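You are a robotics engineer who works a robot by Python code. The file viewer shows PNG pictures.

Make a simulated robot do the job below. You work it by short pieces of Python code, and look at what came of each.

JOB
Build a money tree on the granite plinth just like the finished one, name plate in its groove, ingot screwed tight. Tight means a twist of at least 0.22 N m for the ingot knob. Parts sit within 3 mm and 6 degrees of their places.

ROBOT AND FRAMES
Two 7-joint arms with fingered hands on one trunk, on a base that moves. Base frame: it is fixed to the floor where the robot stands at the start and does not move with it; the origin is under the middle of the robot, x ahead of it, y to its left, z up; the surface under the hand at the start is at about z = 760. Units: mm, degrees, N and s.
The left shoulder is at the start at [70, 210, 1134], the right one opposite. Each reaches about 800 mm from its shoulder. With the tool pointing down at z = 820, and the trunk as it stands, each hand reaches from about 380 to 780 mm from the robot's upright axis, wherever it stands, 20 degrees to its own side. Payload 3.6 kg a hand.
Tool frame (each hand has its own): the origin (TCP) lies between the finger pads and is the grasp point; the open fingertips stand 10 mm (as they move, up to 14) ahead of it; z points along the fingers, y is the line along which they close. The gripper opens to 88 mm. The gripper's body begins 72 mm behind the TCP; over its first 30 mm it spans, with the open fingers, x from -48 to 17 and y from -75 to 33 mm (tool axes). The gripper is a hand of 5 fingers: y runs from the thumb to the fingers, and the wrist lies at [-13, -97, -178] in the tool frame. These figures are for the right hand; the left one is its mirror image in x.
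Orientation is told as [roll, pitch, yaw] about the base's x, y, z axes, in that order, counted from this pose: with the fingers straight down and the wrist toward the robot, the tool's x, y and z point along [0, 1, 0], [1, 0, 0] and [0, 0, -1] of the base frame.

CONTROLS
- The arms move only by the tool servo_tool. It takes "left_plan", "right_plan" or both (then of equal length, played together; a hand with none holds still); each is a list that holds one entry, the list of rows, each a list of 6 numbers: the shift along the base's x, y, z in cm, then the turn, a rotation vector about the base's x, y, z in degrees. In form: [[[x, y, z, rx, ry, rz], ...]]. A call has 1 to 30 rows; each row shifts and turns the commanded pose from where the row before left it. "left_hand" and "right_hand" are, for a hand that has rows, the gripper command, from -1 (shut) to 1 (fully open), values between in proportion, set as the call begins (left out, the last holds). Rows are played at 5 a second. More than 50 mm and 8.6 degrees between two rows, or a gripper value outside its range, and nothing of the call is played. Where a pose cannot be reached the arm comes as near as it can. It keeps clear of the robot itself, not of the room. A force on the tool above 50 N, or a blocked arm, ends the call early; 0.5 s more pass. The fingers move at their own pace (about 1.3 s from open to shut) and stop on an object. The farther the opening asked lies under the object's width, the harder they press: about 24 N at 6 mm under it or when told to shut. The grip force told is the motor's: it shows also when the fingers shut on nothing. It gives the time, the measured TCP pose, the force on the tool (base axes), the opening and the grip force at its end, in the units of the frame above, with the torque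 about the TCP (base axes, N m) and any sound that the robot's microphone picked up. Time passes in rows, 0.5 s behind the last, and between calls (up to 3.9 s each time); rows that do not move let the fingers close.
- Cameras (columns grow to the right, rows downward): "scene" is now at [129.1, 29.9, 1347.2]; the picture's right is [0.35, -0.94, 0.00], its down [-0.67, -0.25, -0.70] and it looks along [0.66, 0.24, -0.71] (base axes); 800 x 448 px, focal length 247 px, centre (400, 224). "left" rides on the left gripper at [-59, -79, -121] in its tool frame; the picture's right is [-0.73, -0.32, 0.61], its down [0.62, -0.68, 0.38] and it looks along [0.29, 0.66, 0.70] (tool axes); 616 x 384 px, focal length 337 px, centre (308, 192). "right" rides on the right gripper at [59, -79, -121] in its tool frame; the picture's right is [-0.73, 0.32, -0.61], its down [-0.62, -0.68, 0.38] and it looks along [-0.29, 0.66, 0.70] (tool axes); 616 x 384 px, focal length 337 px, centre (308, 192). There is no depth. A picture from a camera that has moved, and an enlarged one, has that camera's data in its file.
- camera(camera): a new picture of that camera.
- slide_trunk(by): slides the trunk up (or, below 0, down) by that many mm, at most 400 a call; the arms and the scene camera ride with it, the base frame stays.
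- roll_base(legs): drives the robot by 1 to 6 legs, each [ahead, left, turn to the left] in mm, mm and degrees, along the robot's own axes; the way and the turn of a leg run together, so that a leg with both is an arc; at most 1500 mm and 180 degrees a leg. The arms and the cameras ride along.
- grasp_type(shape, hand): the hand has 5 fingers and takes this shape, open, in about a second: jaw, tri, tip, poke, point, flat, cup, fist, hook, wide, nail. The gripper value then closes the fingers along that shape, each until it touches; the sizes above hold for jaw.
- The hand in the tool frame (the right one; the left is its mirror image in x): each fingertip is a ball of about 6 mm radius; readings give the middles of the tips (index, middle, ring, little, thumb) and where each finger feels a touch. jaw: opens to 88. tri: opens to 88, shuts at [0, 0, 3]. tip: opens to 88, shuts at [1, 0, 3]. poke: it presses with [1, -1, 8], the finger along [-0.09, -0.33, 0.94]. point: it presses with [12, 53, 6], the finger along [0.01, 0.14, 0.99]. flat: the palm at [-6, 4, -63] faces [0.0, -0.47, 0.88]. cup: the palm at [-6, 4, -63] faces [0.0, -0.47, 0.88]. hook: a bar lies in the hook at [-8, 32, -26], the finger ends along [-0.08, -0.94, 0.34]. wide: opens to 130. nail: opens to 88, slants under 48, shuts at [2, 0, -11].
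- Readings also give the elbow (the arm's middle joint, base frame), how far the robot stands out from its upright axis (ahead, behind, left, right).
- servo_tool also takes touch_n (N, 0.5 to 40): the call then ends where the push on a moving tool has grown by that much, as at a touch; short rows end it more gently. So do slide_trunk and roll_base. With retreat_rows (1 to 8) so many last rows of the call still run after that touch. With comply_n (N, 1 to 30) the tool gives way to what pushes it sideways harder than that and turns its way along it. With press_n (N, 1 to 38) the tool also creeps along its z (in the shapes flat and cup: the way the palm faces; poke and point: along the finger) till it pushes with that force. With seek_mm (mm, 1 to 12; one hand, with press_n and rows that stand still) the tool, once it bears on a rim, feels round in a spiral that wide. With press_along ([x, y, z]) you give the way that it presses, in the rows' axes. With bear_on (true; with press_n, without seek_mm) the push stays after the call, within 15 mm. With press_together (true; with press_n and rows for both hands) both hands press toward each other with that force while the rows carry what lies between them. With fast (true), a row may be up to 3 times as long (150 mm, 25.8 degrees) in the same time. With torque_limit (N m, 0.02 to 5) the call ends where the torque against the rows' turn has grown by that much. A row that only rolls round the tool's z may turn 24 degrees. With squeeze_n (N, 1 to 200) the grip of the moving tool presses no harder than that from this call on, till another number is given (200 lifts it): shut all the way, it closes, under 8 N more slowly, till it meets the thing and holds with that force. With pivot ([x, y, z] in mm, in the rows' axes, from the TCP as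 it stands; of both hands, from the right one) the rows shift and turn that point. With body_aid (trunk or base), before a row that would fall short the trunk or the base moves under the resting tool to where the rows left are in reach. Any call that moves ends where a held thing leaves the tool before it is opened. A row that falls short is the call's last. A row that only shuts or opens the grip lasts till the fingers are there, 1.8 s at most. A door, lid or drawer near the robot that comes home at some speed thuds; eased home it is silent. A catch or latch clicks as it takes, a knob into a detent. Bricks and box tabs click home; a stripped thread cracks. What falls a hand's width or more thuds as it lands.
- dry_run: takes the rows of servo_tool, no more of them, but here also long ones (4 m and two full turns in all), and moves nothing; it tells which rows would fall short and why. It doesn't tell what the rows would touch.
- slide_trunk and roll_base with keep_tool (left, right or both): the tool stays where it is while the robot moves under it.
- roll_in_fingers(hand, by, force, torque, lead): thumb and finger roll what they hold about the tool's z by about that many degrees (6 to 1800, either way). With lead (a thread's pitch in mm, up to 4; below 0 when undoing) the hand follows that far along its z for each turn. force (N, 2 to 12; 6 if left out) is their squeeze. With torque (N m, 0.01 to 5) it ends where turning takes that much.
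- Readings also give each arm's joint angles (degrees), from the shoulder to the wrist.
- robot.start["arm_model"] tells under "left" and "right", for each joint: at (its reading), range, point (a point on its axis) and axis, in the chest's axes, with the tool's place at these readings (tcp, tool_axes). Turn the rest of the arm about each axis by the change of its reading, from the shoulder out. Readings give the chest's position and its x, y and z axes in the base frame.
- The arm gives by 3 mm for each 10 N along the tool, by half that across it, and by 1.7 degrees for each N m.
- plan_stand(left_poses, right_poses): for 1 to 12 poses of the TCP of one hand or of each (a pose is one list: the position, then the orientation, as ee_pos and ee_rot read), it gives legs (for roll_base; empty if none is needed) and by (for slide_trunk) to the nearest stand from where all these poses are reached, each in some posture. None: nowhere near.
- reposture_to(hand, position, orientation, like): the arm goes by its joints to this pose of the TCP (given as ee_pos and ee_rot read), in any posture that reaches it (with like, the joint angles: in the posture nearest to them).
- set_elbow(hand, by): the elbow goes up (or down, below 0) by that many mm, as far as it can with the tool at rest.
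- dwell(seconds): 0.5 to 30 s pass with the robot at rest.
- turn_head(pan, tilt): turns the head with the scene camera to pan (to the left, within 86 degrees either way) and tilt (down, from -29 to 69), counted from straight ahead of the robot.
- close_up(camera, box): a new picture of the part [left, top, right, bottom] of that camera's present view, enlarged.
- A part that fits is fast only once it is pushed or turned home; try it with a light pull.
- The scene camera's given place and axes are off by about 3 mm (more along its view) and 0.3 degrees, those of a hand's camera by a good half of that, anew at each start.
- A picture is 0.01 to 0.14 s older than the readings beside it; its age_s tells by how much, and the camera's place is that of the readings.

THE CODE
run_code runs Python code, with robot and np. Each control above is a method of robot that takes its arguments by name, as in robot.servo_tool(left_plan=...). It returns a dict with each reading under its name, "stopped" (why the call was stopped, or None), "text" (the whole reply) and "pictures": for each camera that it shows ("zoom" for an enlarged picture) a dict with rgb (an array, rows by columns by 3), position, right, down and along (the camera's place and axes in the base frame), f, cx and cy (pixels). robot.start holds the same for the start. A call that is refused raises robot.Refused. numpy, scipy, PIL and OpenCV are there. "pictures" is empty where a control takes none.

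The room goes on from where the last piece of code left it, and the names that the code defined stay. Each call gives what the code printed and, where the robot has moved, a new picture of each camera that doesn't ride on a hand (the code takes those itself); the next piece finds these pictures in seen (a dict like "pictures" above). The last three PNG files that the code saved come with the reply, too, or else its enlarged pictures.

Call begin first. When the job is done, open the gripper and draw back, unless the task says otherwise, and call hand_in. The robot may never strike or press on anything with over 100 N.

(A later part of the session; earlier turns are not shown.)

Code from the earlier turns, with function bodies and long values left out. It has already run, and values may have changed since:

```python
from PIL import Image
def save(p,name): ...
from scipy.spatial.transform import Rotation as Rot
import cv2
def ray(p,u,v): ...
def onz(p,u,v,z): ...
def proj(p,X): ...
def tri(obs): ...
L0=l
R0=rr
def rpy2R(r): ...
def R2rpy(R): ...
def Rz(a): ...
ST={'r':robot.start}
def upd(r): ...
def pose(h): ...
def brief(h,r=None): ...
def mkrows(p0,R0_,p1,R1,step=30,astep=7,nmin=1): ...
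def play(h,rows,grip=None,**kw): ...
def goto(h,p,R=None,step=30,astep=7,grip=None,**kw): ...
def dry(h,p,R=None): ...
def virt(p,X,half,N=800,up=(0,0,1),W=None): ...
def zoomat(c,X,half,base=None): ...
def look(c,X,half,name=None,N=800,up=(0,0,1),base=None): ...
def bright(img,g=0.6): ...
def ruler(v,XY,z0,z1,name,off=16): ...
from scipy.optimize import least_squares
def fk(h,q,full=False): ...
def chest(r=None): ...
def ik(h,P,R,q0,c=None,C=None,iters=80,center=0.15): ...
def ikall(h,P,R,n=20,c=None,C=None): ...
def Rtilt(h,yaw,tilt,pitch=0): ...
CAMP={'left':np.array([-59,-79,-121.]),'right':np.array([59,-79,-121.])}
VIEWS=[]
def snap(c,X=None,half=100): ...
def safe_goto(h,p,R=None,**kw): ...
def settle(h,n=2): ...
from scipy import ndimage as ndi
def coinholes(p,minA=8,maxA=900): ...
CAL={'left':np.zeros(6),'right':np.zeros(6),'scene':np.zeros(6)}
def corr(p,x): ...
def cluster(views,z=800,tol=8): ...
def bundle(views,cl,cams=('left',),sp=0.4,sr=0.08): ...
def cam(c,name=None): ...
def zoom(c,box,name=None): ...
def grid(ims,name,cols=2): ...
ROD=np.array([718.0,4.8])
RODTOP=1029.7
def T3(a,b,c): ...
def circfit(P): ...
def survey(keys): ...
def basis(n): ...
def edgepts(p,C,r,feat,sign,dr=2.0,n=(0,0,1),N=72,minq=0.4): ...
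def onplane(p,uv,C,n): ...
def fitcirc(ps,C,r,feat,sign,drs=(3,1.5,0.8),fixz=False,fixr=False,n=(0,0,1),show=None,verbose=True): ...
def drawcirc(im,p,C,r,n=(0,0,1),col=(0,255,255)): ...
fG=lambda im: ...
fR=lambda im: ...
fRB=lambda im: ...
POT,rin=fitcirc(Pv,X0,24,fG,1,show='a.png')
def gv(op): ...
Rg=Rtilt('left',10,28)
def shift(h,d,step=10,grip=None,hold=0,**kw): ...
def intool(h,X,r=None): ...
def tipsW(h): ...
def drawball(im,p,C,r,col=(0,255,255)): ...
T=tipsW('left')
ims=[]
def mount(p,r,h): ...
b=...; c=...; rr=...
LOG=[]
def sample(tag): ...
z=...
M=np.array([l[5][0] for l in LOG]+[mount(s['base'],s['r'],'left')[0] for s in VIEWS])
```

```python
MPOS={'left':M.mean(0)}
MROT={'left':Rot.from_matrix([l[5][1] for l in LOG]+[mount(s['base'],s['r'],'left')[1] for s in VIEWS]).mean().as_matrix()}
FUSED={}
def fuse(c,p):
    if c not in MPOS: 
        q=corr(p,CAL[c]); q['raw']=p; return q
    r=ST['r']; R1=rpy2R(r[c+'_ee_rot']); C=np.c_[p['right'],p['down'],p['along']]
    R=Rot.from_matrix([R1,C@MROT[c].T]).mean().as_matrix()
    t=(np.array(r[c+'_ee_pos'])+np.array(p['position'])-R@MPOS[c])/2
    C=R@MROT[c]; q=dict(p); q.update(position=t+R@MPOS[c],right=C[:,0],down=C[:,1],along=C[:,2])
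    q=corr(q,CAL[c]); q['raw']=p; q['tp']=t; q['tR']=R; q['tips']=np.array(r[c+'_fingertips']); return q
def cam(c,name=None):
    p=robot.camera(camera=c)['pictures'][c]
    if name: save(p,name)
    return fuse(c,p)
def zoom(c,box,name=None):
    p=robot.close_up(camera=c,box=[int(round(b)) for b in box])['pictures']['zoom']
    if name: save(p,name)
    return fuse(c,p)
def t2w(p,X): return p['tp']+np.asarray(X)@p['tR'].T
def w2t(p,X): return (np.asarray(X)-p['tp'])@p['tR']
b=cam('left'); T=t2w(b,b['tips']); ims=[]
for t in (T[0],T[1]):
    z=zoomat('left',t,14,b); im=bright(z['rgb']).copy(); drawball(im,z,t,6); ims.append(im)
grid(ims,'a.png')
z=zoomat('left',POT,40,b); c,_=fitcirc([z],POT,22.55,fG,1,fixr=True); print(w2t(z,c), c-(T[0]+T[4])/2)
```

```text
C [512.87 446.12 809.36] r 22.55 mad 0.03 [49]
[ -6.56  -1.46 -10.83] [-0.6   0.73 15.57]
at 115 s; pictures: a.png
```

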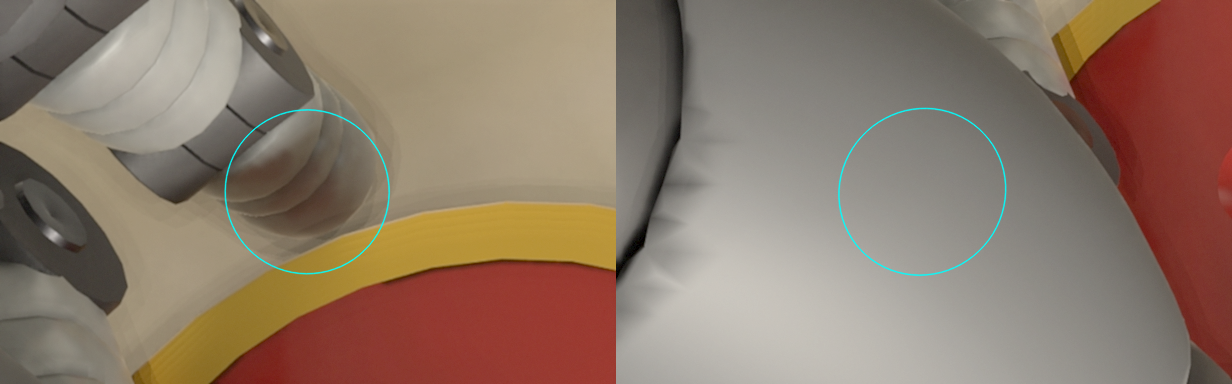

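```python
shift('left',[-0.3,0.6,0],hold=1)
r=play('left',[[0.]*6]*6,grip=-1,squeeze_n=14); print(r['text'])
b=cam('left'); z=zoomat('left',POT,40,b); c,_=fitcirc([z],POT,22.55,fG,1,fixr=True); print(w2t(z,c))
save(z,'a.png')
```

```text
clock: 118.5
left_ee_pos: [514.7, 446.7, 796.9]
left_ee_rot: [-28.1, -0.2, 10.1]
left_wrist_force: [0.3, 0.3, -1.4]
left_mean force: [0.25, 0.16, 0.09]
left_wrist_torque: [0.04, -0.01, 0.0]
left_opening: 48.4
left_finger_force: 13.9
left_shape: tip
left_fingertips: [[-0.3, 28.5, 3.7], [7.2, -3.2, -49.5], [20.7, -5.6, -53.7], [30.8, -6.6, -57.7], [-0.3, -32.6, 2.9]]
left_touch: [[0.6, 24.9, 3.8], -, -, -, [0.2, -28.8, 2.8]]
left_joint angles: [18.7, 83.2, -67.4, 102.8, -20.9, -4.0, 133.3]
left_elbow: [211.0, 591.1, 1162.6]
right_ee_pos: [590.0, -170.6, 1098.4]
right_ee_rot: [19.9, -10.0, 15.0]
right_wrist_force: [-0.1, -0.7, 0.0]
right_mean force: [0.05, 0.03, 0.06]
right_wrist_torque: [0.0, -0.02, -0.01]
right_opening: 87.9
right_finger_force: 0.0
right_shape: jaw
right_fingertips: [[5.8, 49.3, 2.6], [-8.8, 49.6, 3.1], [-23.4, 49.9, 0.5], [-36.4, 48.6, -15.4], [0.3, -50.4, 1.3]]
right_joint angles: [67.1, 82.8, -60.5, 122.4, -92.2, 46.7, -149.8]
right_elbow: [243.4, -431.4, 1202.6]
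left joints allow a turn about the tool's z of: [0.0, 0.0]
trunk travel left (down, up): [-753.0, 187.0]
robot x, y, heading: [111.6, 82.3, 0.2]
stands out: [544.0, 267.0, 573.0, 579.0]
chest position: [111.6, 80.4, 1215.4]
chest axes: [[1.0, 0.0, -0.0017], [0.0, 1.0, -0.0002], [0.0017, 0.0002, 1.0]]
head pan, tilt: [20.3, 45.1]
C [512.89 445.62 809.09] r 22.55 mad 0.04 [54]
[ -6.99  -1.6  -10.29]
at 119 s; pictures: scene, a.png
```

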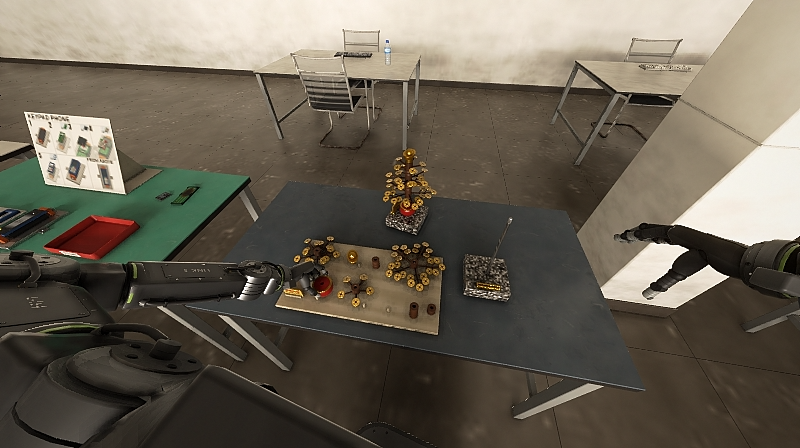

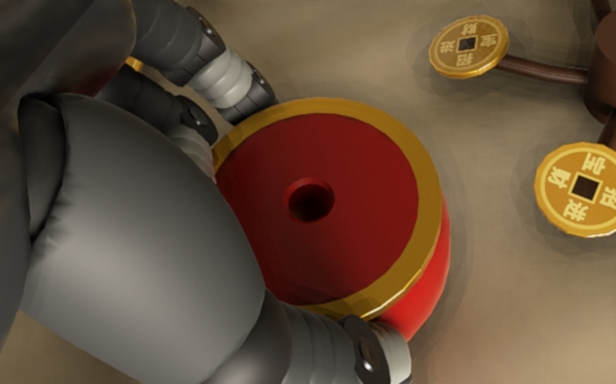

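```python
def fitcirc_n(ps,C,r,feat,sign,n=(0,0,1),drs=(2,1),verbose=True):
    C=np.array(C,float); n=np.array(n,float)
    for dr in drs:
        E=[edgepts(p,C,r,feat,sign,dr,n,N=180) for p in ps]
        def res(x):
            nn=np.array([x[3],x[4],1.]); nn/=np.linalg.norm(nn)
            return np.concatenate([np.linalg.norm(onplane(p,uv,x[:3],nn)-x[:3],axis=1)-r for p,uv in zip(ps,E) if len(uv)])
        o=least_squares(res,np.r_[C,n[:2]/n[2]],loss='cauchy',f_scale=0.15); C=o.x[:3]; n=np.r_[o.x[3:],1]; n/=np.linalg.norm(n)
    if verbose: print('C',C,'tilt deg',np.degrees(n[:2]),'mad %.3f'%np.median(np.abs(o.fun)))
    return C,n
c0,n0=fitcirc_n([z],c,22.55,fG,1); POT_t=w2t(z,c)
r=shift('left',[0,0,25],step=5,hold=3); brief('left'); print(r['left_mean force'],r['left_touch'])
b=cam('left'); z=zoomat('left',t2w(b,POT_t),40,b); c,n=fitcirc_n([z],t2w(b,POT_t),22.55,fG,1); print(w2t(z,c))
save(z,'a.png'); s=zoomat('scene',c,60); save(s,'b.png')
```

```text
C [512.89 445.67 809.05] tilt deg [-0.22  0.31] mad 0.035
left pos [513.2, 448.6, 822.1] rot [-28.1, -0.3, 10.0] F [-0.8, 0.8, -1.6] T [0.0, -0.01, -0.01] open 48.4 grip 13.7 q [29.7, 87.1, -77.2, 106.8, -8.9, -4.3, 123.6] stop None
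[-0.23, -0.09, -2.01] [[-0.6, 24.6, 3.8], None, None, None, [0.6, -28.8, 2.7]]
C [511.93 447.48 833.6 ] tilt deg [-0.45  0.24] mad 0.033
[ -6.47  -1.65 -10.03]
at 120 s; pictures: scene, a.png, b.png
```

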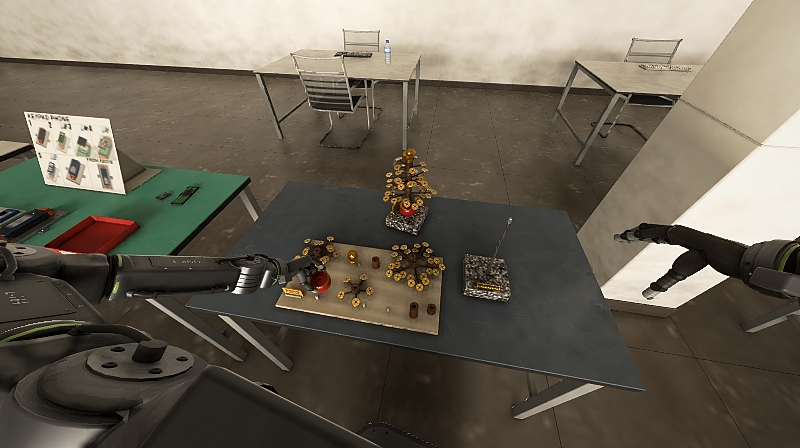

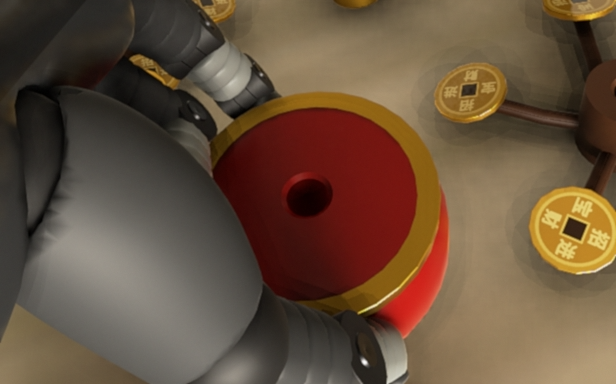

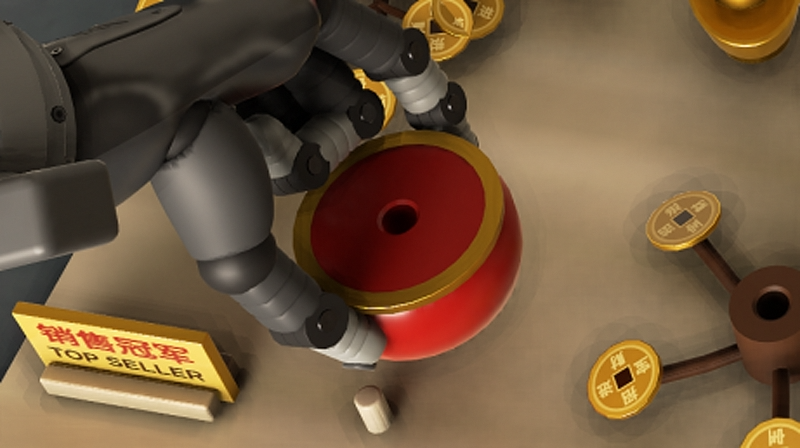

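```python
POT_t=w2t(z,c); POT_n=z['tR'].T@n
r=safe_goto('left',[540,400,900],Rg,step=20); brief('left')
r=safe_goto('left',[640,200,1050],Rg,step=25); brief('left')
r=safe_goto('left',[705,60,1085],Rg,step=20); settle('left'); brief('left'); print(r['left_elbow'])
r=upd(robot.grasp_type(shape='tip',hand='right'))
Rr=rpy2R([0,-35,55]); Pr=np.array([640,-275,1060.])-Rr@CAMP['right']; print(Pr)
print(dry('right',Pr,Rr)['text'])
for o in ikall('right',Pr,Rr,12): print(np.round(o[0]),round(o[1]),o[2])
brief('right')
```

```text
left pos [541.5, 399.8, 901.4] rot [-27.8, 0.4, 10.1] F [-0.1, -0.8, -1.3] T [0.0, -0.01, 0.03] open 48.1 grip 13.8 q [47.5, 89.8, -80.8, 119.7, 44.3, -19.5, 76.7] stop None
left pos [640.7, 200.2, 1046.4] rot [-28.1, -0.1, 10.0] F [-0.5, -0.3, -2.5] T [0.0, 0.0, -0.01] open 47.8 grip 13.5 q [68.5, 54.3, -68.5, 120.9, 50.0, -65.7, 87.4] stop None
left pos [704.9, 59.8, 1086.4] rot [-28.1, -0.2, 10.0] F [-0.4, 0.4, -1.9] T [-0.01, -0.01, -0.02] open 47.8 grip 14.9 q [80.7, 25.5, -74.1, 97.8, 49.0, -72.1, 91.6] stop None
[465.0, 396.9, 1175.0]
[ 765.26 -198.98 1006.2 ]
right hand would fall short: row 2, 3, 4, 5, 6 (row 2: joint 7 at its end (1 is at the shoulder); short by 12.0 mm and 3.0 degrees; another posture of the arm reaches the last pose; with body_aid the robot looks for a place from which the rows are in reach)
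right fingertips at the last pose, as now bent (base frame): [[788.0, -163.0, 1034.0], [757.0, -221.0, 1037.0], [766.0, -233.0, 1038.0], [772.0, -243.0, 1041.0], [742.0, -230.0, 978.0]]
[ 48.  39. -25.  58. 110. -63. -70.] 18 [ 382.02 -318.45 1072.38]
right pos [590.3, -172.3, 1097.5] rot [20.0, -10.0, 14.9] F [-0.4, 0.4, -0.1] T [-0.01, -0.01, 0.0] open 87.0 grip 0.1 q [67.2, 83.0, -60.3, 122.6, -92.1, 46.8, -149.7] stop None
at 130 s; pictures: scene
```

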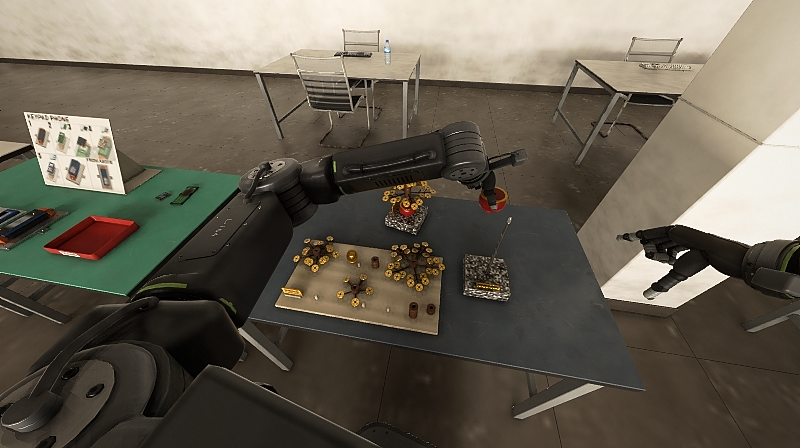

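```python
for rpy in ([70,0,20],[70,0,10],[65,-10,15],[80,0,10]):
    Rr=rpy2R(rpy); cp=np.array([690,-270,1085.]); Pr=cp-Rr@CAMP['right']
    C=Rr@mount(R0,robot.start,'right')[1]; pp=dict(position=cp,right=C[:,0],down=C[:,1],along=C[:,2],f=337,cx=308,cy=192)
    print(rpy,Pr,proj(pp,[[718,5,1040],[718,5,900]]),dry('right',Pr,Rr)['text'][:200])
    for o in ikall('right',Pr,Rr,8): print('  ',np.round(o[0]),round(o[1]),o[2])
```

```text
[70, 0, 20] [ 732.25 -155.1   988.17] [[106.89 174.42]
 [225.1  286.96]] right hand would fall short: row 5, 6, 7 (row 5: joint 6, 7 at its end (1 is at the shoulder); short by 22.0 mm and 6.0 degrees; another posture of the arm reaches the last pose; with body_aid the rob
   [ 72.  38. -94.  34.  -6.  72. 151.] 9 [ 428.46 -298.95 1134.48]
   [  83.   34. -131.   34. -152.  -73.  -38.] 8 [ 442.12 -289.05 1162.4 ]
   [ 57.  32. -36.  34. 122. -79. -16.] 2 [ 419.49 -281.75 1087.95]
[70, 0, 10] [ 751.56 -164.18  988.17] [[ 44.9  223.71]
 [186.43 331.96]] right hand would fall short: row 5, 6, 7 (row 5: joint 7 at its end (1 is at the shoulder); short by 3.0 mm and 1.0 degrees; another posture of the arm reaches the last pose; with body_aid the robot l
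   [  76.   43. -105.   43.    6.   58.  149.] 23 [ 417.4  -320.56 1149.87]
   [ 50.  33. -25.  43. 113. -70.  -8.] 11 [ 400.96 -288.3  1064.67]
   [ 51.  34. -30.  43. -63.  69. 172.] 0 [ 400.55 -293.39 1069.45]
[65, -10, 15] [ 760.77 -163.32  995.7 ] [[ 55.43 201.63]
 [165.83 337.83]] right hand would fall short: row 3, 4, 5, 6 (row 3: joint 7 at its end (1 is at the shoulder); short by 4.0 mm and 1.0 degrees; another posture of the arm reaches the last pose; with body_aid the robo
   [ 71.  38. -88.  33.  -7.  65. 143.] 16 [ 427.39 -298.81 1131.05]
   [  82.   35. -129.   33. -148.  -67.  -48.] 14 [ 441.47 -290.13 1162.4 ]
   [ 56.  29. -23.  33. 112. -75. -24.] 6 [ 422.11 -272.43 1082.53]
[80, 0, 10] [ 748.89 -149.02 1005.88] [[108.01 265.37]
 [244.98 360.48]] right hand would fall short: row 7, 8 (row 7: joint 7 at its end (1 is at the shoulder); short by 22.0 mm and 7.0 degrees; another posture of the arm reaches the last pose; with body_aid the robot loo
   [ 71.  42. -95.  44.   7.  60. 153.] 19 [ 413.73 -318.83 1133.91]
   [ 48.  31. -23.  44. 119. -71.  -5.] 10 [ 399.11 -281.83 1055.78]
at 130 s; pictures: scene
```

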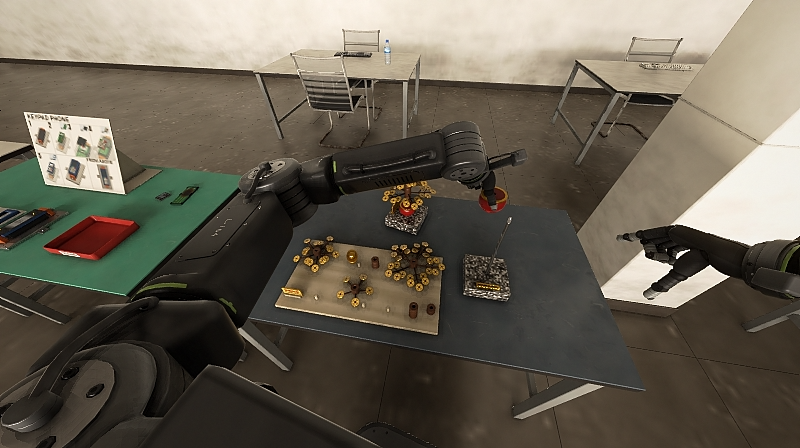

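```python
r=safe_goto('right',[570,-330,1080]); brief('right')
Rr=rpy2R([72,0,14])
print(ik('right',[600,-300,1030],Rr,[76,43,-105,43,6,58,149])[:3])
q=ik('right',[600,-300,1030],Rr,[76,43,-105,43,6,58,149])[0]
r=upd(robot.reposture_to(hand='right',position=[600,-300,1030],orientation=[72,0,14],like=list(map(float,q)))); brief('right')
Pr=np.array([675,-280,1065.])-Rr@CAMP['right']
r=safe_goto('right',Pr,Rr); settle('right'); brief('right'); brief('left')
cam('right','a.png'); b=cam('left','b.png')
z=zoomat('left',t2w(b,POT_t),40,b); c,n=fitcirc_n([z],t2w(b,POT_t),22.55,fG,1); print(w2t(z,c))
zr=zoomat('left',[*ROD,RODTOP],15,b); save(zr,'c.png')
```

```text
NOT REACHED [570, -330, 1080] right hand would fall short: row 3, 4 (row 3: joint 7 at its end (1 is at the shoulder); short by 22.0 mm and 0.0 degrees; another posture of the arm reaches the last pose; with body_aid the robot looks for a place from which the rows are in reach)
right fingertips at the last pose, as now bent (base frame): [[616.0, -314.0, 1088.0], [567.0, -350.0, 1113.0], [568.0, -364.0, 1111.0], [568.0, -376.0, 1113.0], [522.0, -341.0, 1071.0]]
right pos [590.3, -172.3, 1097.5] rot [20.0, -10.0, 14.9] F [-0.4, 0.4, -0.1] T [-0.01, -0.01, 0.0] open 87.0 grip 0.1 q [67.2, 83.0, -60.3, 122.6, -92.1, 46.8, -149.7] stop None
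(array([ 73.3 ,  74.7 , -96.16,  66.7 ,  -3.06,  70.34, 150.05]), np.float64(2.4567159056046266e-13), np.float64(10.660148732398952))
right pos [600.4, -300.2, 1029.7] rot [72.0, 0.2, 14.2] F [-0.3, 0.2, 0.3] T [-0.01, 0.0, 0.02] open 87.7 grip 0.1 q [68.7, 75.0, -90.0, 66.9, -5.2, 70.7, 151.2] stop None
right pos [730.0, -168.1, 971.2] rot [72.0, -0.2, 13.8] F [-0.3, -0.2, -0.4] T [-0.01, 0.0, -0.01] open 87.7 grip 0.1 q [68.4, 42.9, -92.4, 40.8, -2.3, 64.2, 149.5] stop None
left pos [704.6, 60.3, 1086.4] rot [-28.1, -0.2, 10.0] F [-0.6, -0.1, -1.7] T [-0.01, 0.02, 0.01] open 47.8 grip 14.5 q [80.6, 25.8, -74.8, 98.2, 48.7, -71.7, 92.1] stop None
C [ 703.51   58.66 1098.31] tilt deg [-0.2   0.92] mad 0.036
[-6.55 -1.55 -9.71]
at 138 s; pictures: scene, a.png, b.png, c.png
```

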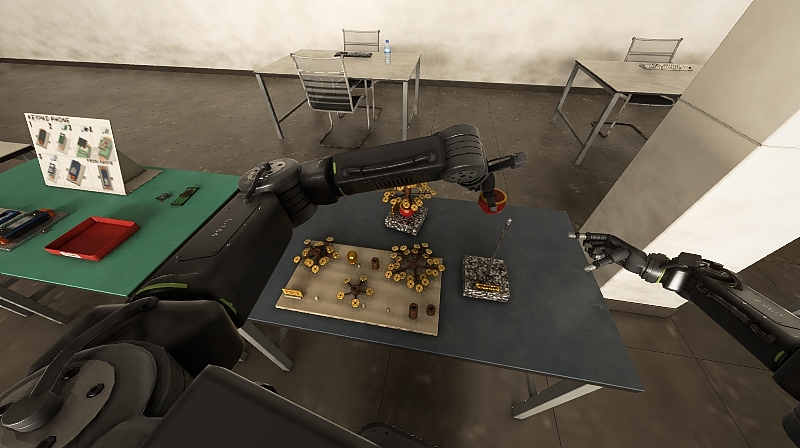

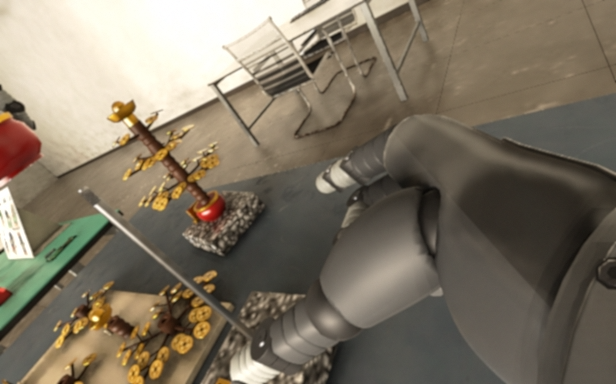

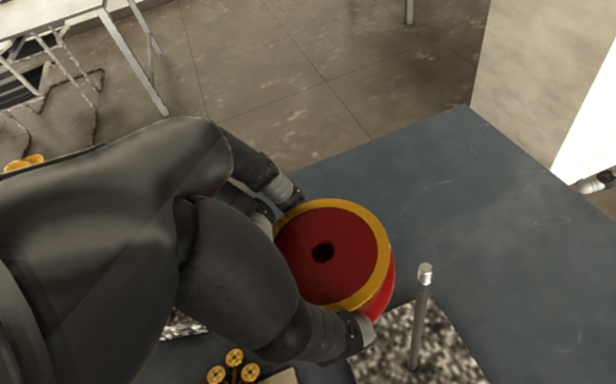

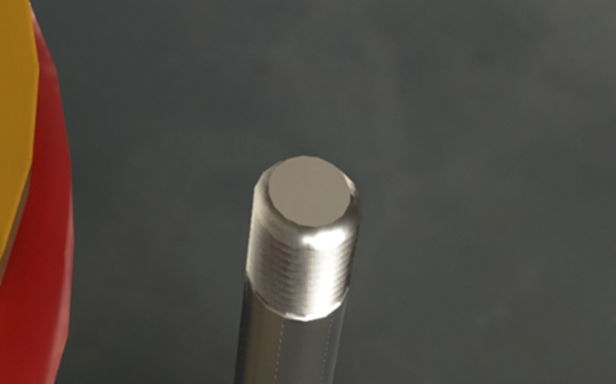

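```python
def safe_goto(h,p,R=None,**kw):
    d=dry(h,p,R)
    if 'every row is in reach' not in d['text']: raise RuntimeError('NOT REACHED %s %s'%(p,d['text']))
    r=goto(h,p,R,**kw)
    if r['stopped']: raise RuntimeError('stopped '+str(r['stopped']))
    return r
shift('right',[-10,0,35],step=20,hold=2)
b=cam('left'); z=zoomat('left',t2w(b,POT_t),40,b); c,n=fitcirc_n([z],t2w(b,POT_t),22.55,fG,1); POT_t=w2t(z,c)
zr=zoomat('left',[*ROD,RODTOP],15,b)
print(onz(zr,309,191,RODTOP))
def rodtip(zr,show=None):
    c0=np.r_[ROD,RODTOP]
    # flat top: uniform patch near the predicted place
    g=zr['rgb'].astype(np.float32).mean(2); g=cv2.GaussianBlur(g,(0,0),1.0); u,v=proj(zr,c0)
    m=np.zeros((g.shape[0]+2,g.shape[1]+2),np.uint8)
    cv2.floodFill(g.copy(),m,(int(u),int(v)),0,7,7,4|cv2.FLOODFILL_FIXED_RANGE|cv2.FLOODFILL_MASK_ONLY)
    m=ndi.binary_opening(ndi.binary_fill_holes(m[1:-1,1:-1]),iterations=8); yy,xx=np.nonzero(m)
    P=onplane(zr,np.c_[xx,yy]+.5,c0,np.array([0,0,1.])); c=P.mean(0); rr=np.sqrt(2*((P-c)**2).sum(1).mean())
    print('rod tip',c,'r %.2f'%rr)
    if show:
        im=zr['rgb'].copy(); drawcirc(im,zr,c,rr); Image.fromarray(im).save(show)
    return c
rt=rodtip(zr,'c.png')
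bot=c-40*n; print('pot bottom',bot,'delta',rt-bot)
```

```text
C [ 704.19   59.5  1097.11] tilt deg [-0.13  0.91] mad 0.039
[ 718.08    4.73 1029.7 ]
rod tip [ 717.9     5.92 1029.7 ] r 2.88
pot bottom [ 704.29   58.87 1057.12] delta [ 13.61 -52.95 -27.42]
at 139 s; pictures: scene, c.png
```

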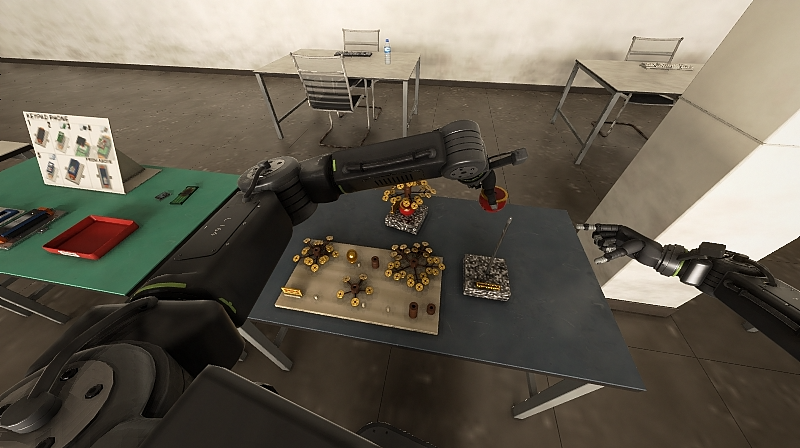

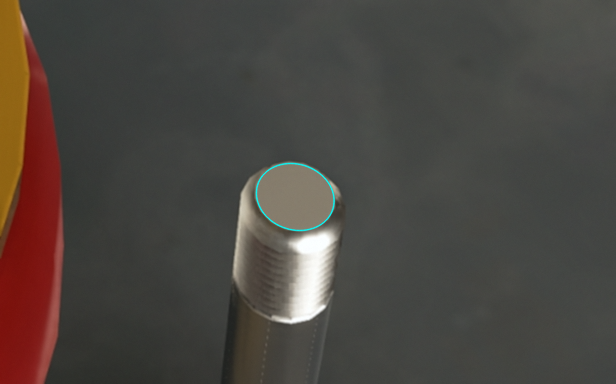

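```python
d=rt-bot+[0,0,7]
r=play('left',[[0,0,0,0.6,0,0]],pivot=list(map(float,bot-z['tp'])))
r=shift('left',[d[0],d[1],0],step=10); r=shift('left',[0,0,d[2]],step=5,hold=2); brief('left')
def vlines(v,X,offs,name=None,g=0.6):
    im=bright(v['rgb'],g).copy()
    for o in offs:
        a=proj(v,np.array([np.asarray(X)+v['right']*o+[0,0,dz] for dz in (-150,150)]))-.5
        cv2.polylines(im,[np.round(a*16).astype(np.int32)],False,(0,255,255),1,cv2.LINE_AA,4)
    if name: Image.fromarray(im).save(name)
    return im
vr=look('right',[*ROD,1050],45,N=700); vs=look('scene',[*ROD,1050],45,N=700)
grid([bright(vr['rgb']),bright(vs['rgb'])],'a.png')
b=cam('left','b.png'); z=zoomat('left',t2w(b,POT_t),40,b); c,n=fitcirc_n([z],t2w(b,POT_t),22.55,fG,1)
```

```text
left pos [718.3, 6.3, 1065.7] rot [-27.4, -0.5, 10.0] F [0.4, -1.4, -1.6] T [0.04, -0.06, 0.04] open 47.8 grip 13.6 q [82.2, 16.0, -78.6, 88.6, 46.7, -70.0, 94.1] stop None
C [ 716.39    5.75 1077.02] tilt deg [-0.29  0.15] mad 0.035
at 143 s; pictures: scene, a.png, b.png
```

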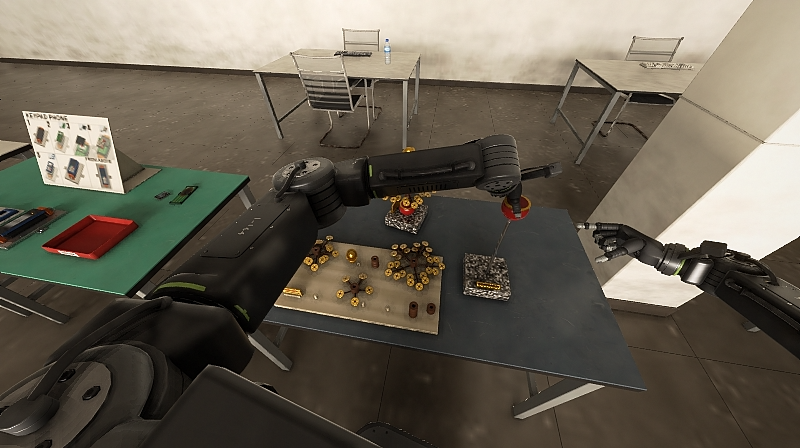

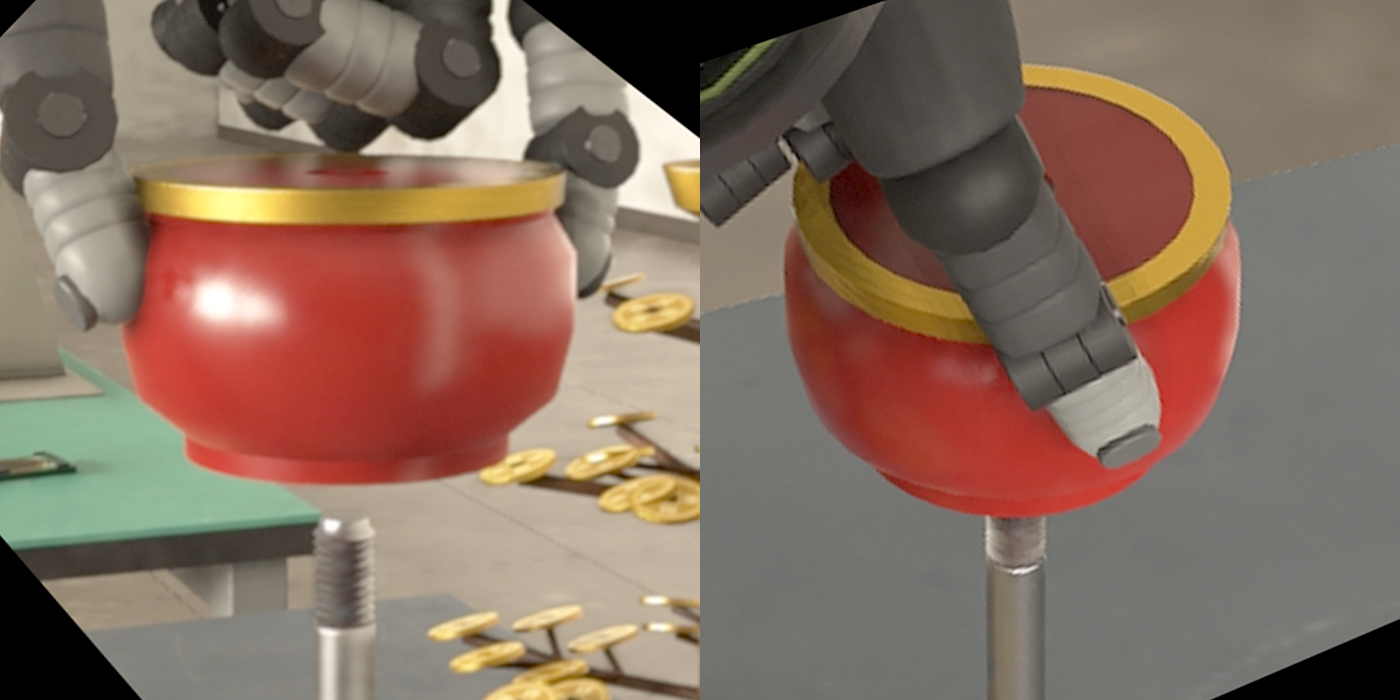

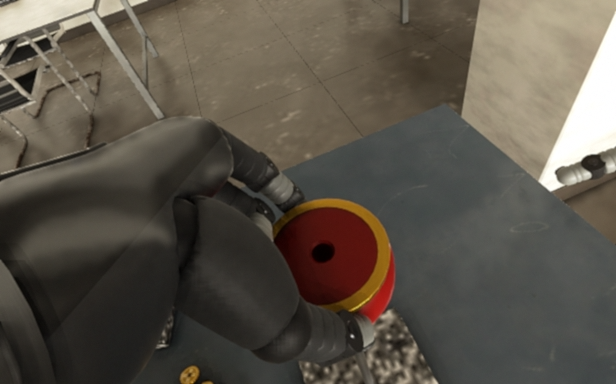

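```python
p,R=pose('left'); print(dry('left',p+[0,0,-242],R)['text'][:300])
def down(h,dz,step=4,touch=3,**kw):
    r=shift(h,[0,0,-dz],step=step,touch_n=touch,**kw); st=r['stopped']
    if not st: r=upd(robot.dwell(seconds=0.6))
    print(h,r[h+'_ee_pos'],r[h+'_ee_rot'],'F',r.get(h+'_mean force',r[h+'_wrist_force']),'open',r[h+'_opening'],'q',r[h+'_joint angles'],st)
    return st
for dz in (10,10,15,20):
    if down('left',dz,step=2.5): break
vr=look('right',[*ROD,1020],45,N=600); b=cam('left')
grid([bright(vr['rgb']),b['rgb']],'a.png')
```

```text
every row is in reach
left fingertips at the last pose, as now bent (base frame): [[746.0, 10.0, 820.0], [711.0, 35.0, 864.0], [706.0, 51.0, 862.0], [703.0, 60.0, 862.0], [686.0, 0.0, 821.0]]
left [718.7, 5.9, 1056.9] [-27.4, -0.5, 10.0] F [-0.07, -0.13, -1.51] open 47.8 q [81.3, 16.0, -79.0, 88.6, 45.7, -69.4, 94.4] None
left [717.6, 7.3, 1045.1] [-27.4, -0.5, 10.0] F [-0.06, 0.2, -1.86] open 47.9 q [80.1, 16.2, -79.4, 88.6, 44.5, -68.6, 94.7] None
STOPPED: stopped in row 4 (left hand): the force on the tool changed by as much as was asked; the commanded pose now lies on the row's line, as far along as the tool got
left [716.6, 6.4, 1041.5] [-27.4, -0.5, 10.0] F [0.2, -0.6, -1.2] open 47.9 q [79.6, 16.1, -79.4, 88.6, 44.0, -68.5, 94.8] stopped in row 4 (left hand): the force on the tool changed by as much as was asked; the commanded pose now lies on the row's line, as far along as the tool got
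at 148 s; pictures: scene, a.png
```

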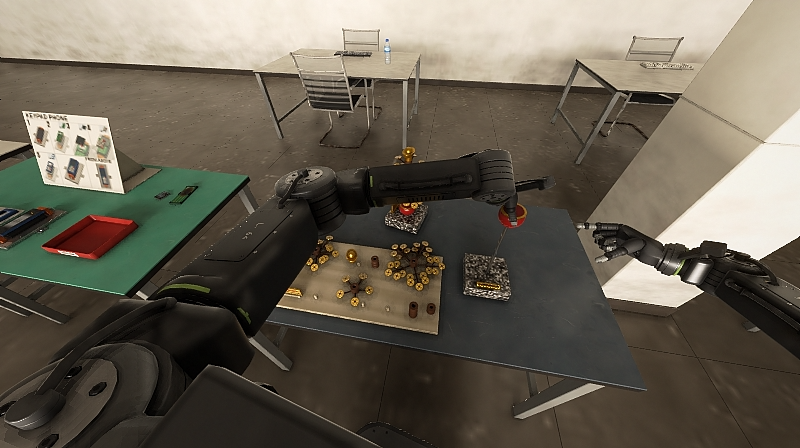

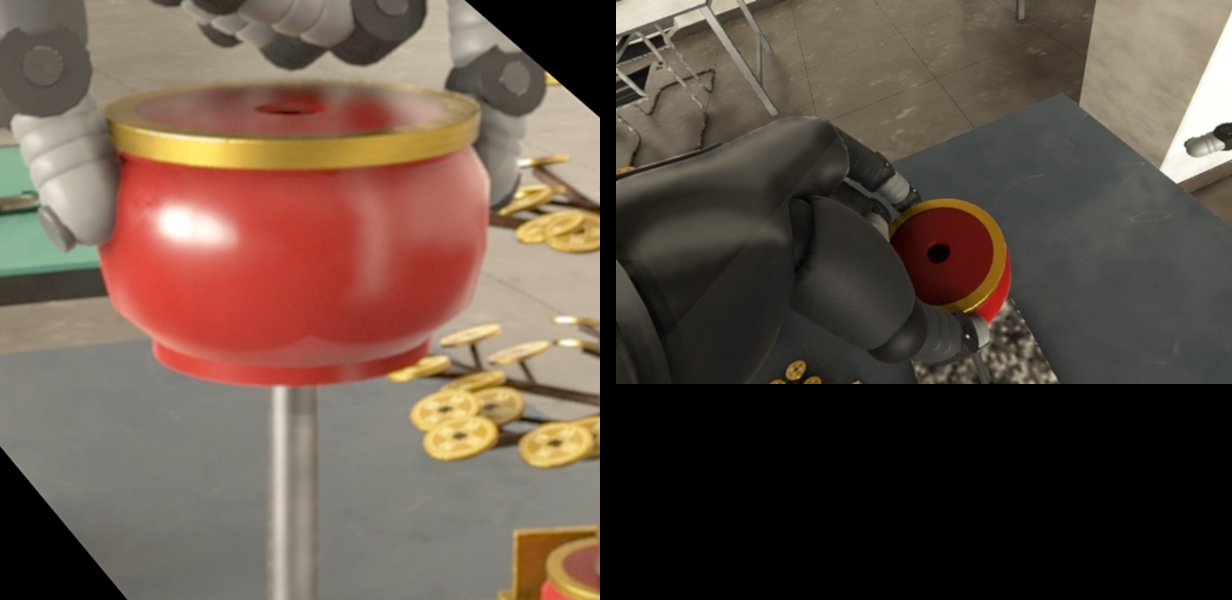

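```python
r=upd(robot.dwell(seconds=1)); print(r['left_mean force'],r['left_wrist_torque'])
for dz in (10,10,15,15):
    if down('left',dz,step=2.5,touch=5): break
vr=look('right',[*ROD,1010],55,N=600); vs=look('scene',[*ROD,1010],55,N=600); b=cam('left','b.png')
grid([bright(vr['rgb']),bright(vs['rgb'])],'a.png')
```

```text
[0.03, 0.22, -1.43] [-0.01, -0.01, 0.02]
left [717.6, 7.7, 1031.9] [-27.4, -0.5, 10.0] F [0.55, -0.56, -1.63] open 48.0 q [78.6, 16.3, -79.8, 88.7, 42.9, -67.8, 95.2] None
left [719.0, 7.2, 1021.9] [-27.4, -0.5, 10.0] F [0.02, 0.21, -1.92] open 48.1 q [77.5, 16.1, -80.2, 88.1, 41.8, -66.9, 95.3] None
left [717.9, 6.0, 1006.0] [-27.4, -0.5, 10.0] F [-0.22, 0.24, -1.53] open 48.1 q [76.0, 15.9, -80.7, 87.6, 40.2, -65.8, 95.7] None
left [717.9, 7.8, 990.7] [-27.4, -0.5, 10.0] F [0.01, 0.14, -1.48] open 48.1 q [74.3, 15.9, -81.2, 87.1, 38.6, -64.6, 96.1] None
at 157 s; pictures: scene, b.png, a.png
```

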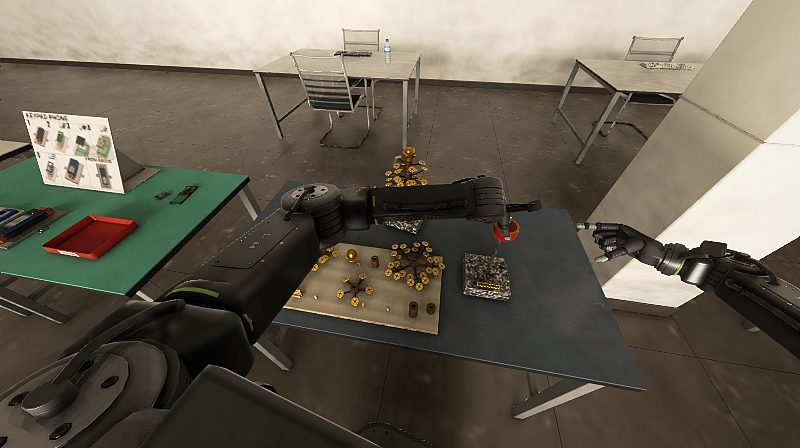

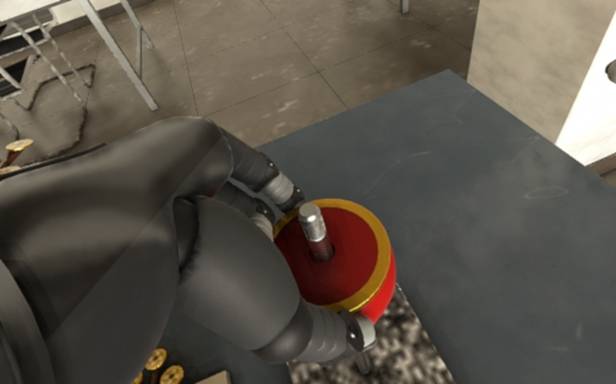

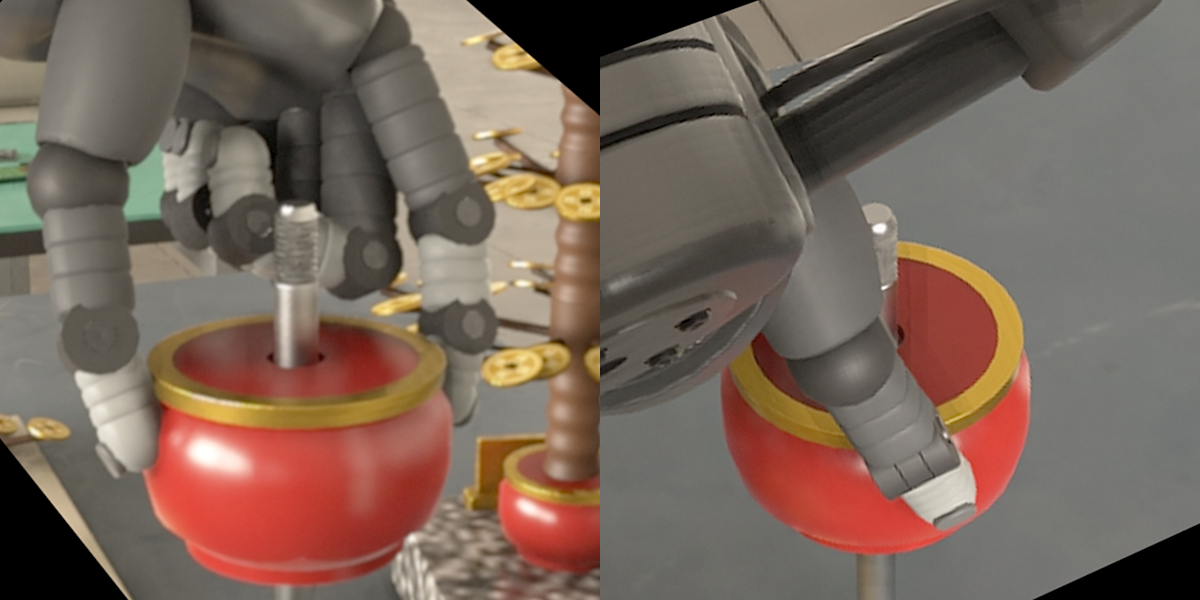

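```python
ims=[]
for i,dz in enumerate((20,20,30,40,40)):
    if down('left',dz,step=4,touch=5): break
    if i in (1,): ims.append(cam('left')['rgb'])
ims.append(cam('left')['rgb']); grid(ims,'a.png')
```

```text
left [717.9, 6.5, 971.0] [-27.4, -0.5, 10.0] F [0.41, 0.24, -1.74] open 47.6 q [72.9, 15.7, -82.9, 86.2, 36.8, -62.5, 97.3] None
left [717.3, 8.0, 952.7] [-27.4, -0.5, 10.0] F [0.11, 0.09, -1.53] open 47.6 q [70.9, 15.5, -83.4, 84.7, 34.7, -60.7, 97.6] None
left [717.1, 5.6, 922.0] [-27.4, -0.5, 10.0] F [0.09, 0.16, -1.79] open 47.6 q [67.7, 14.6, -84.2, 82.1, 31.5, -57.8, 98.1] None
left [717.7, 7.8, 882.0] [-27.4, -0.5, 10.0] F [0.08, -0.3, -1.22] open 47.6 q [64.5, 13.3, -86.0, 77.7, 28.1, -53.3, 99.4] None
left [718.2, 6.1, 841.0] [-27.4, -0.5, 10.0] F [0.02, 0.37, -1.51] open 47.6 q [61.3, 11.5, -87.8, 72.3, 24.7, -48.5, 100.9] None
at 170 s; pictures: scene, a.png
```

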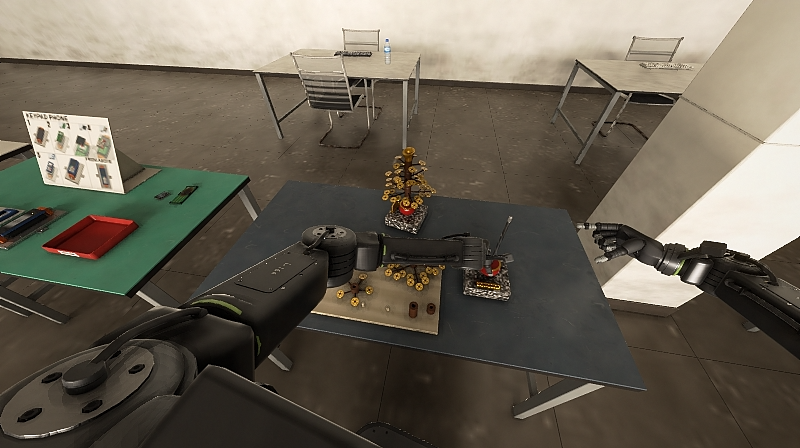

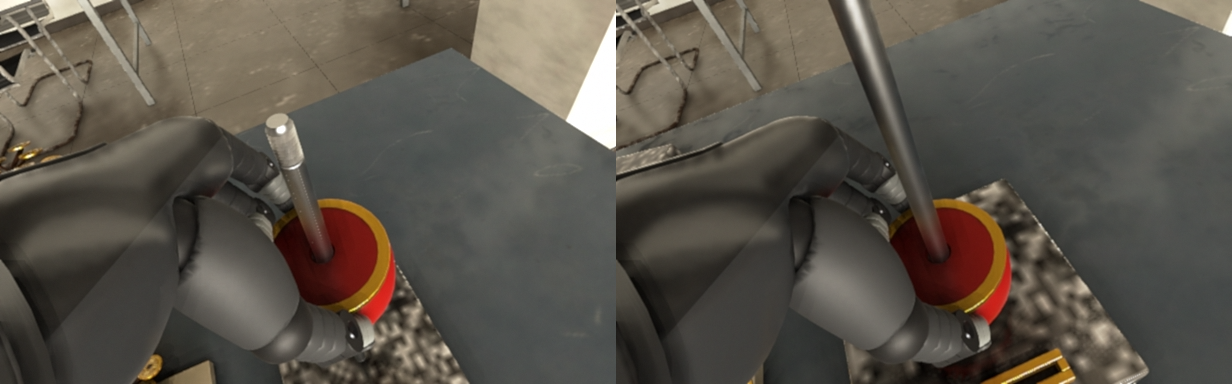

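```python
down('left',17,step=1.5,touch=4)
r=upd(robot.dwell(seconds=1)); print(r['left_ee_pos'],r['left_mean force'])
```

```text
STOPPED: stopped in row 12 (left hand): the force on the tool changed by as much as was asked; the commanded pose now lies on the row's line, as far along as the tool got
left [718.5, 8.4, 827.4] [-27.4, -0.5, 10.0] F [0.1, -0.9, 0.6] open 47.6 q [59.8, 10.8, -87.8, 70.0, 23.2, -46.8, 101.0] stopped in row 12 (left hand): the force on the tool changed by as much as was asked; the commanded pose now lies on the row's line, as far along as the tool got
[718.5, 8.4, 827.4] [0.36, -0.39, 1.02]
at 175 s; pictures: scene
```

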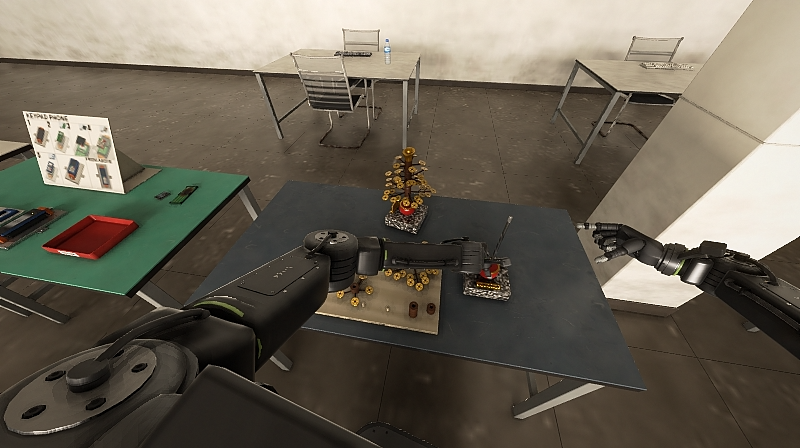

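```python
r=play('left',[[0.]*6]*4,grip=gv(70)); print(r['left_opening'],r['left_touch'] if 'left_touch' in r else None)
p,R=pose('left'); r=shift('left',-R[:,2]*50,step=6,touch_n=4); r=shift('left',[-10,50,30],step=15,hold=2); brief('left')
b=cam('left','a.png'); z=zoomat('left',[*ROD,840],40,b); c,n=fitcirc_n([z],[*ROD,840],22.55,fG,1)
GV=[zoomat('left',[672,-4,808],45,b)]; save(GV[0],'b.png')
for yaw in (-15,0,10):
    print(yaw,[(np.round(o[0]).astype(int).tolist(),round(o[1])) for o in ikall('left',[535,174,812],Rtilt('left',yaw,28),8)])
```

```text
72.1 None
left pos [704.5, 80.1, 900.9] rot [-27.4, -0.5, 10.0] F [0.0, 0.3, 0.2] T [0.01, -0.01, -0.01] open 72.2 grip 0.1 q [64.6, 27.3, -84.6, 92.0, 30.1, -54.5, 97.9] stop None
C [716.62   5.87 840.39] tilt deg [-0.11  0.15] mad 0.033
-15 [([37, 54, -75, 113, 32, -32, 66], 31), ([1, 32, -25, 113, 41, -54, 25], 27), ([29, 53, -66, 113, -144, 35, -121], 20)]
0 [([6, 41, -40, 118, 20, -50, 62], 26), ([31, 53, -72, 118, 12, -44, 91], 26), ([9, 43, -44, 118, -161, 48, -114], 3)]
10 [([-7, 25, -25, 120, 10, -58, 55], 23)]
at 180 s; pictures: scene, a.png, b.png
```

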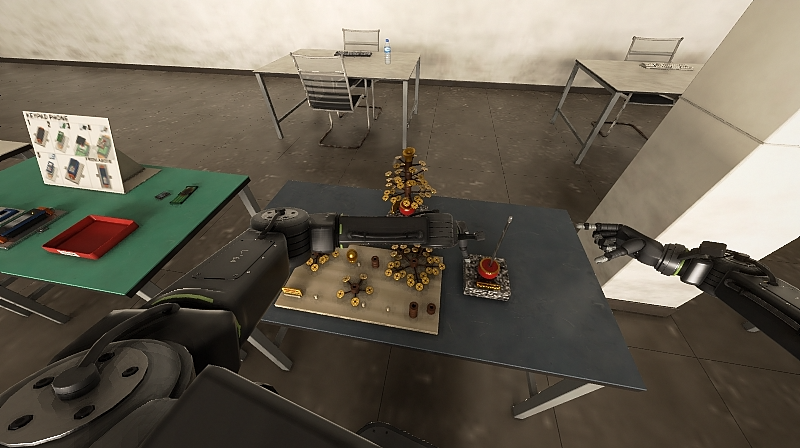

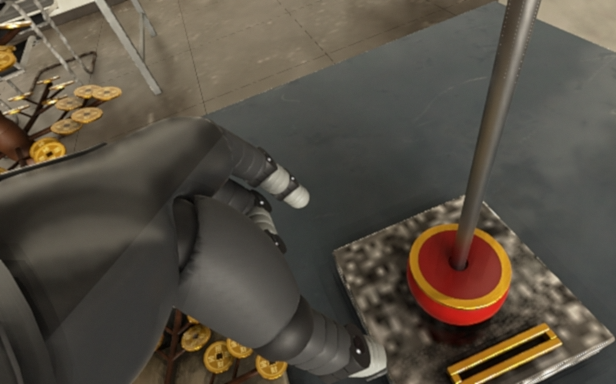

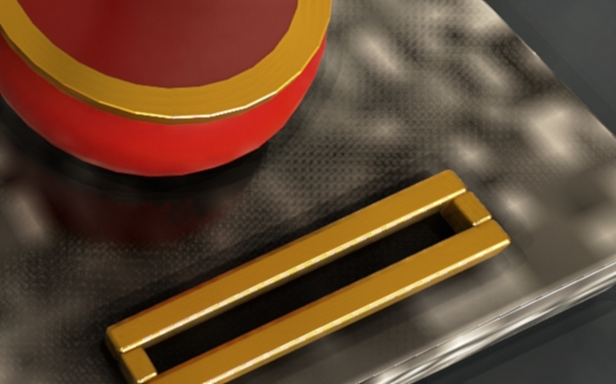

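```python
for P,yaw,tilt,pitch in [([650,50,890],10,28,0),([630,10,900],10,10,0),([680,70,880],-20,35,0)]:
    safe_goto('left',P,Rtilt('left',yaw,tilt,pitch),step=20); settle('left'); brief('left')
    GV.append(zoomat('left',[672,-4,808],42))
grid([g['rgb'] for g in GV],'a.png')
```

```text
left pos [648.3, 50.4, 888.1] rot [-27.8, 0.1, 10.0] F [0.3, -0.4, 0.2] T [0.03, 0.0, 0.02] open 72.2 grip 0.1 q [60.7, 26.3, -86.0, 100.9, 22.3, -61.6, 106.1] stop None
left pos [631.4, 8.8, 901.7] rot [-10.1, 0.3, 10.1] F [0.1, -0.5, -0.6] T [0.0, -0.01, -0.02] open 72.2 grip 0.0 q [72.1, 11.3, -94.3, 94.3, 33.4, -79.7, 103.8] stop None
left pos [678.7, 70.7, 881.4] rot [-35.5, -0.3, -20.1] F [0.3, -0.2, 0.9] T [-0.02, 0.02, -0.01] open 72.2 grip 0.0 q [76.5, 29.5, -105.3, 82.1, 83.7, -17.2, 45.5] stop None
at 186 s; pictures: scene, a.png
```

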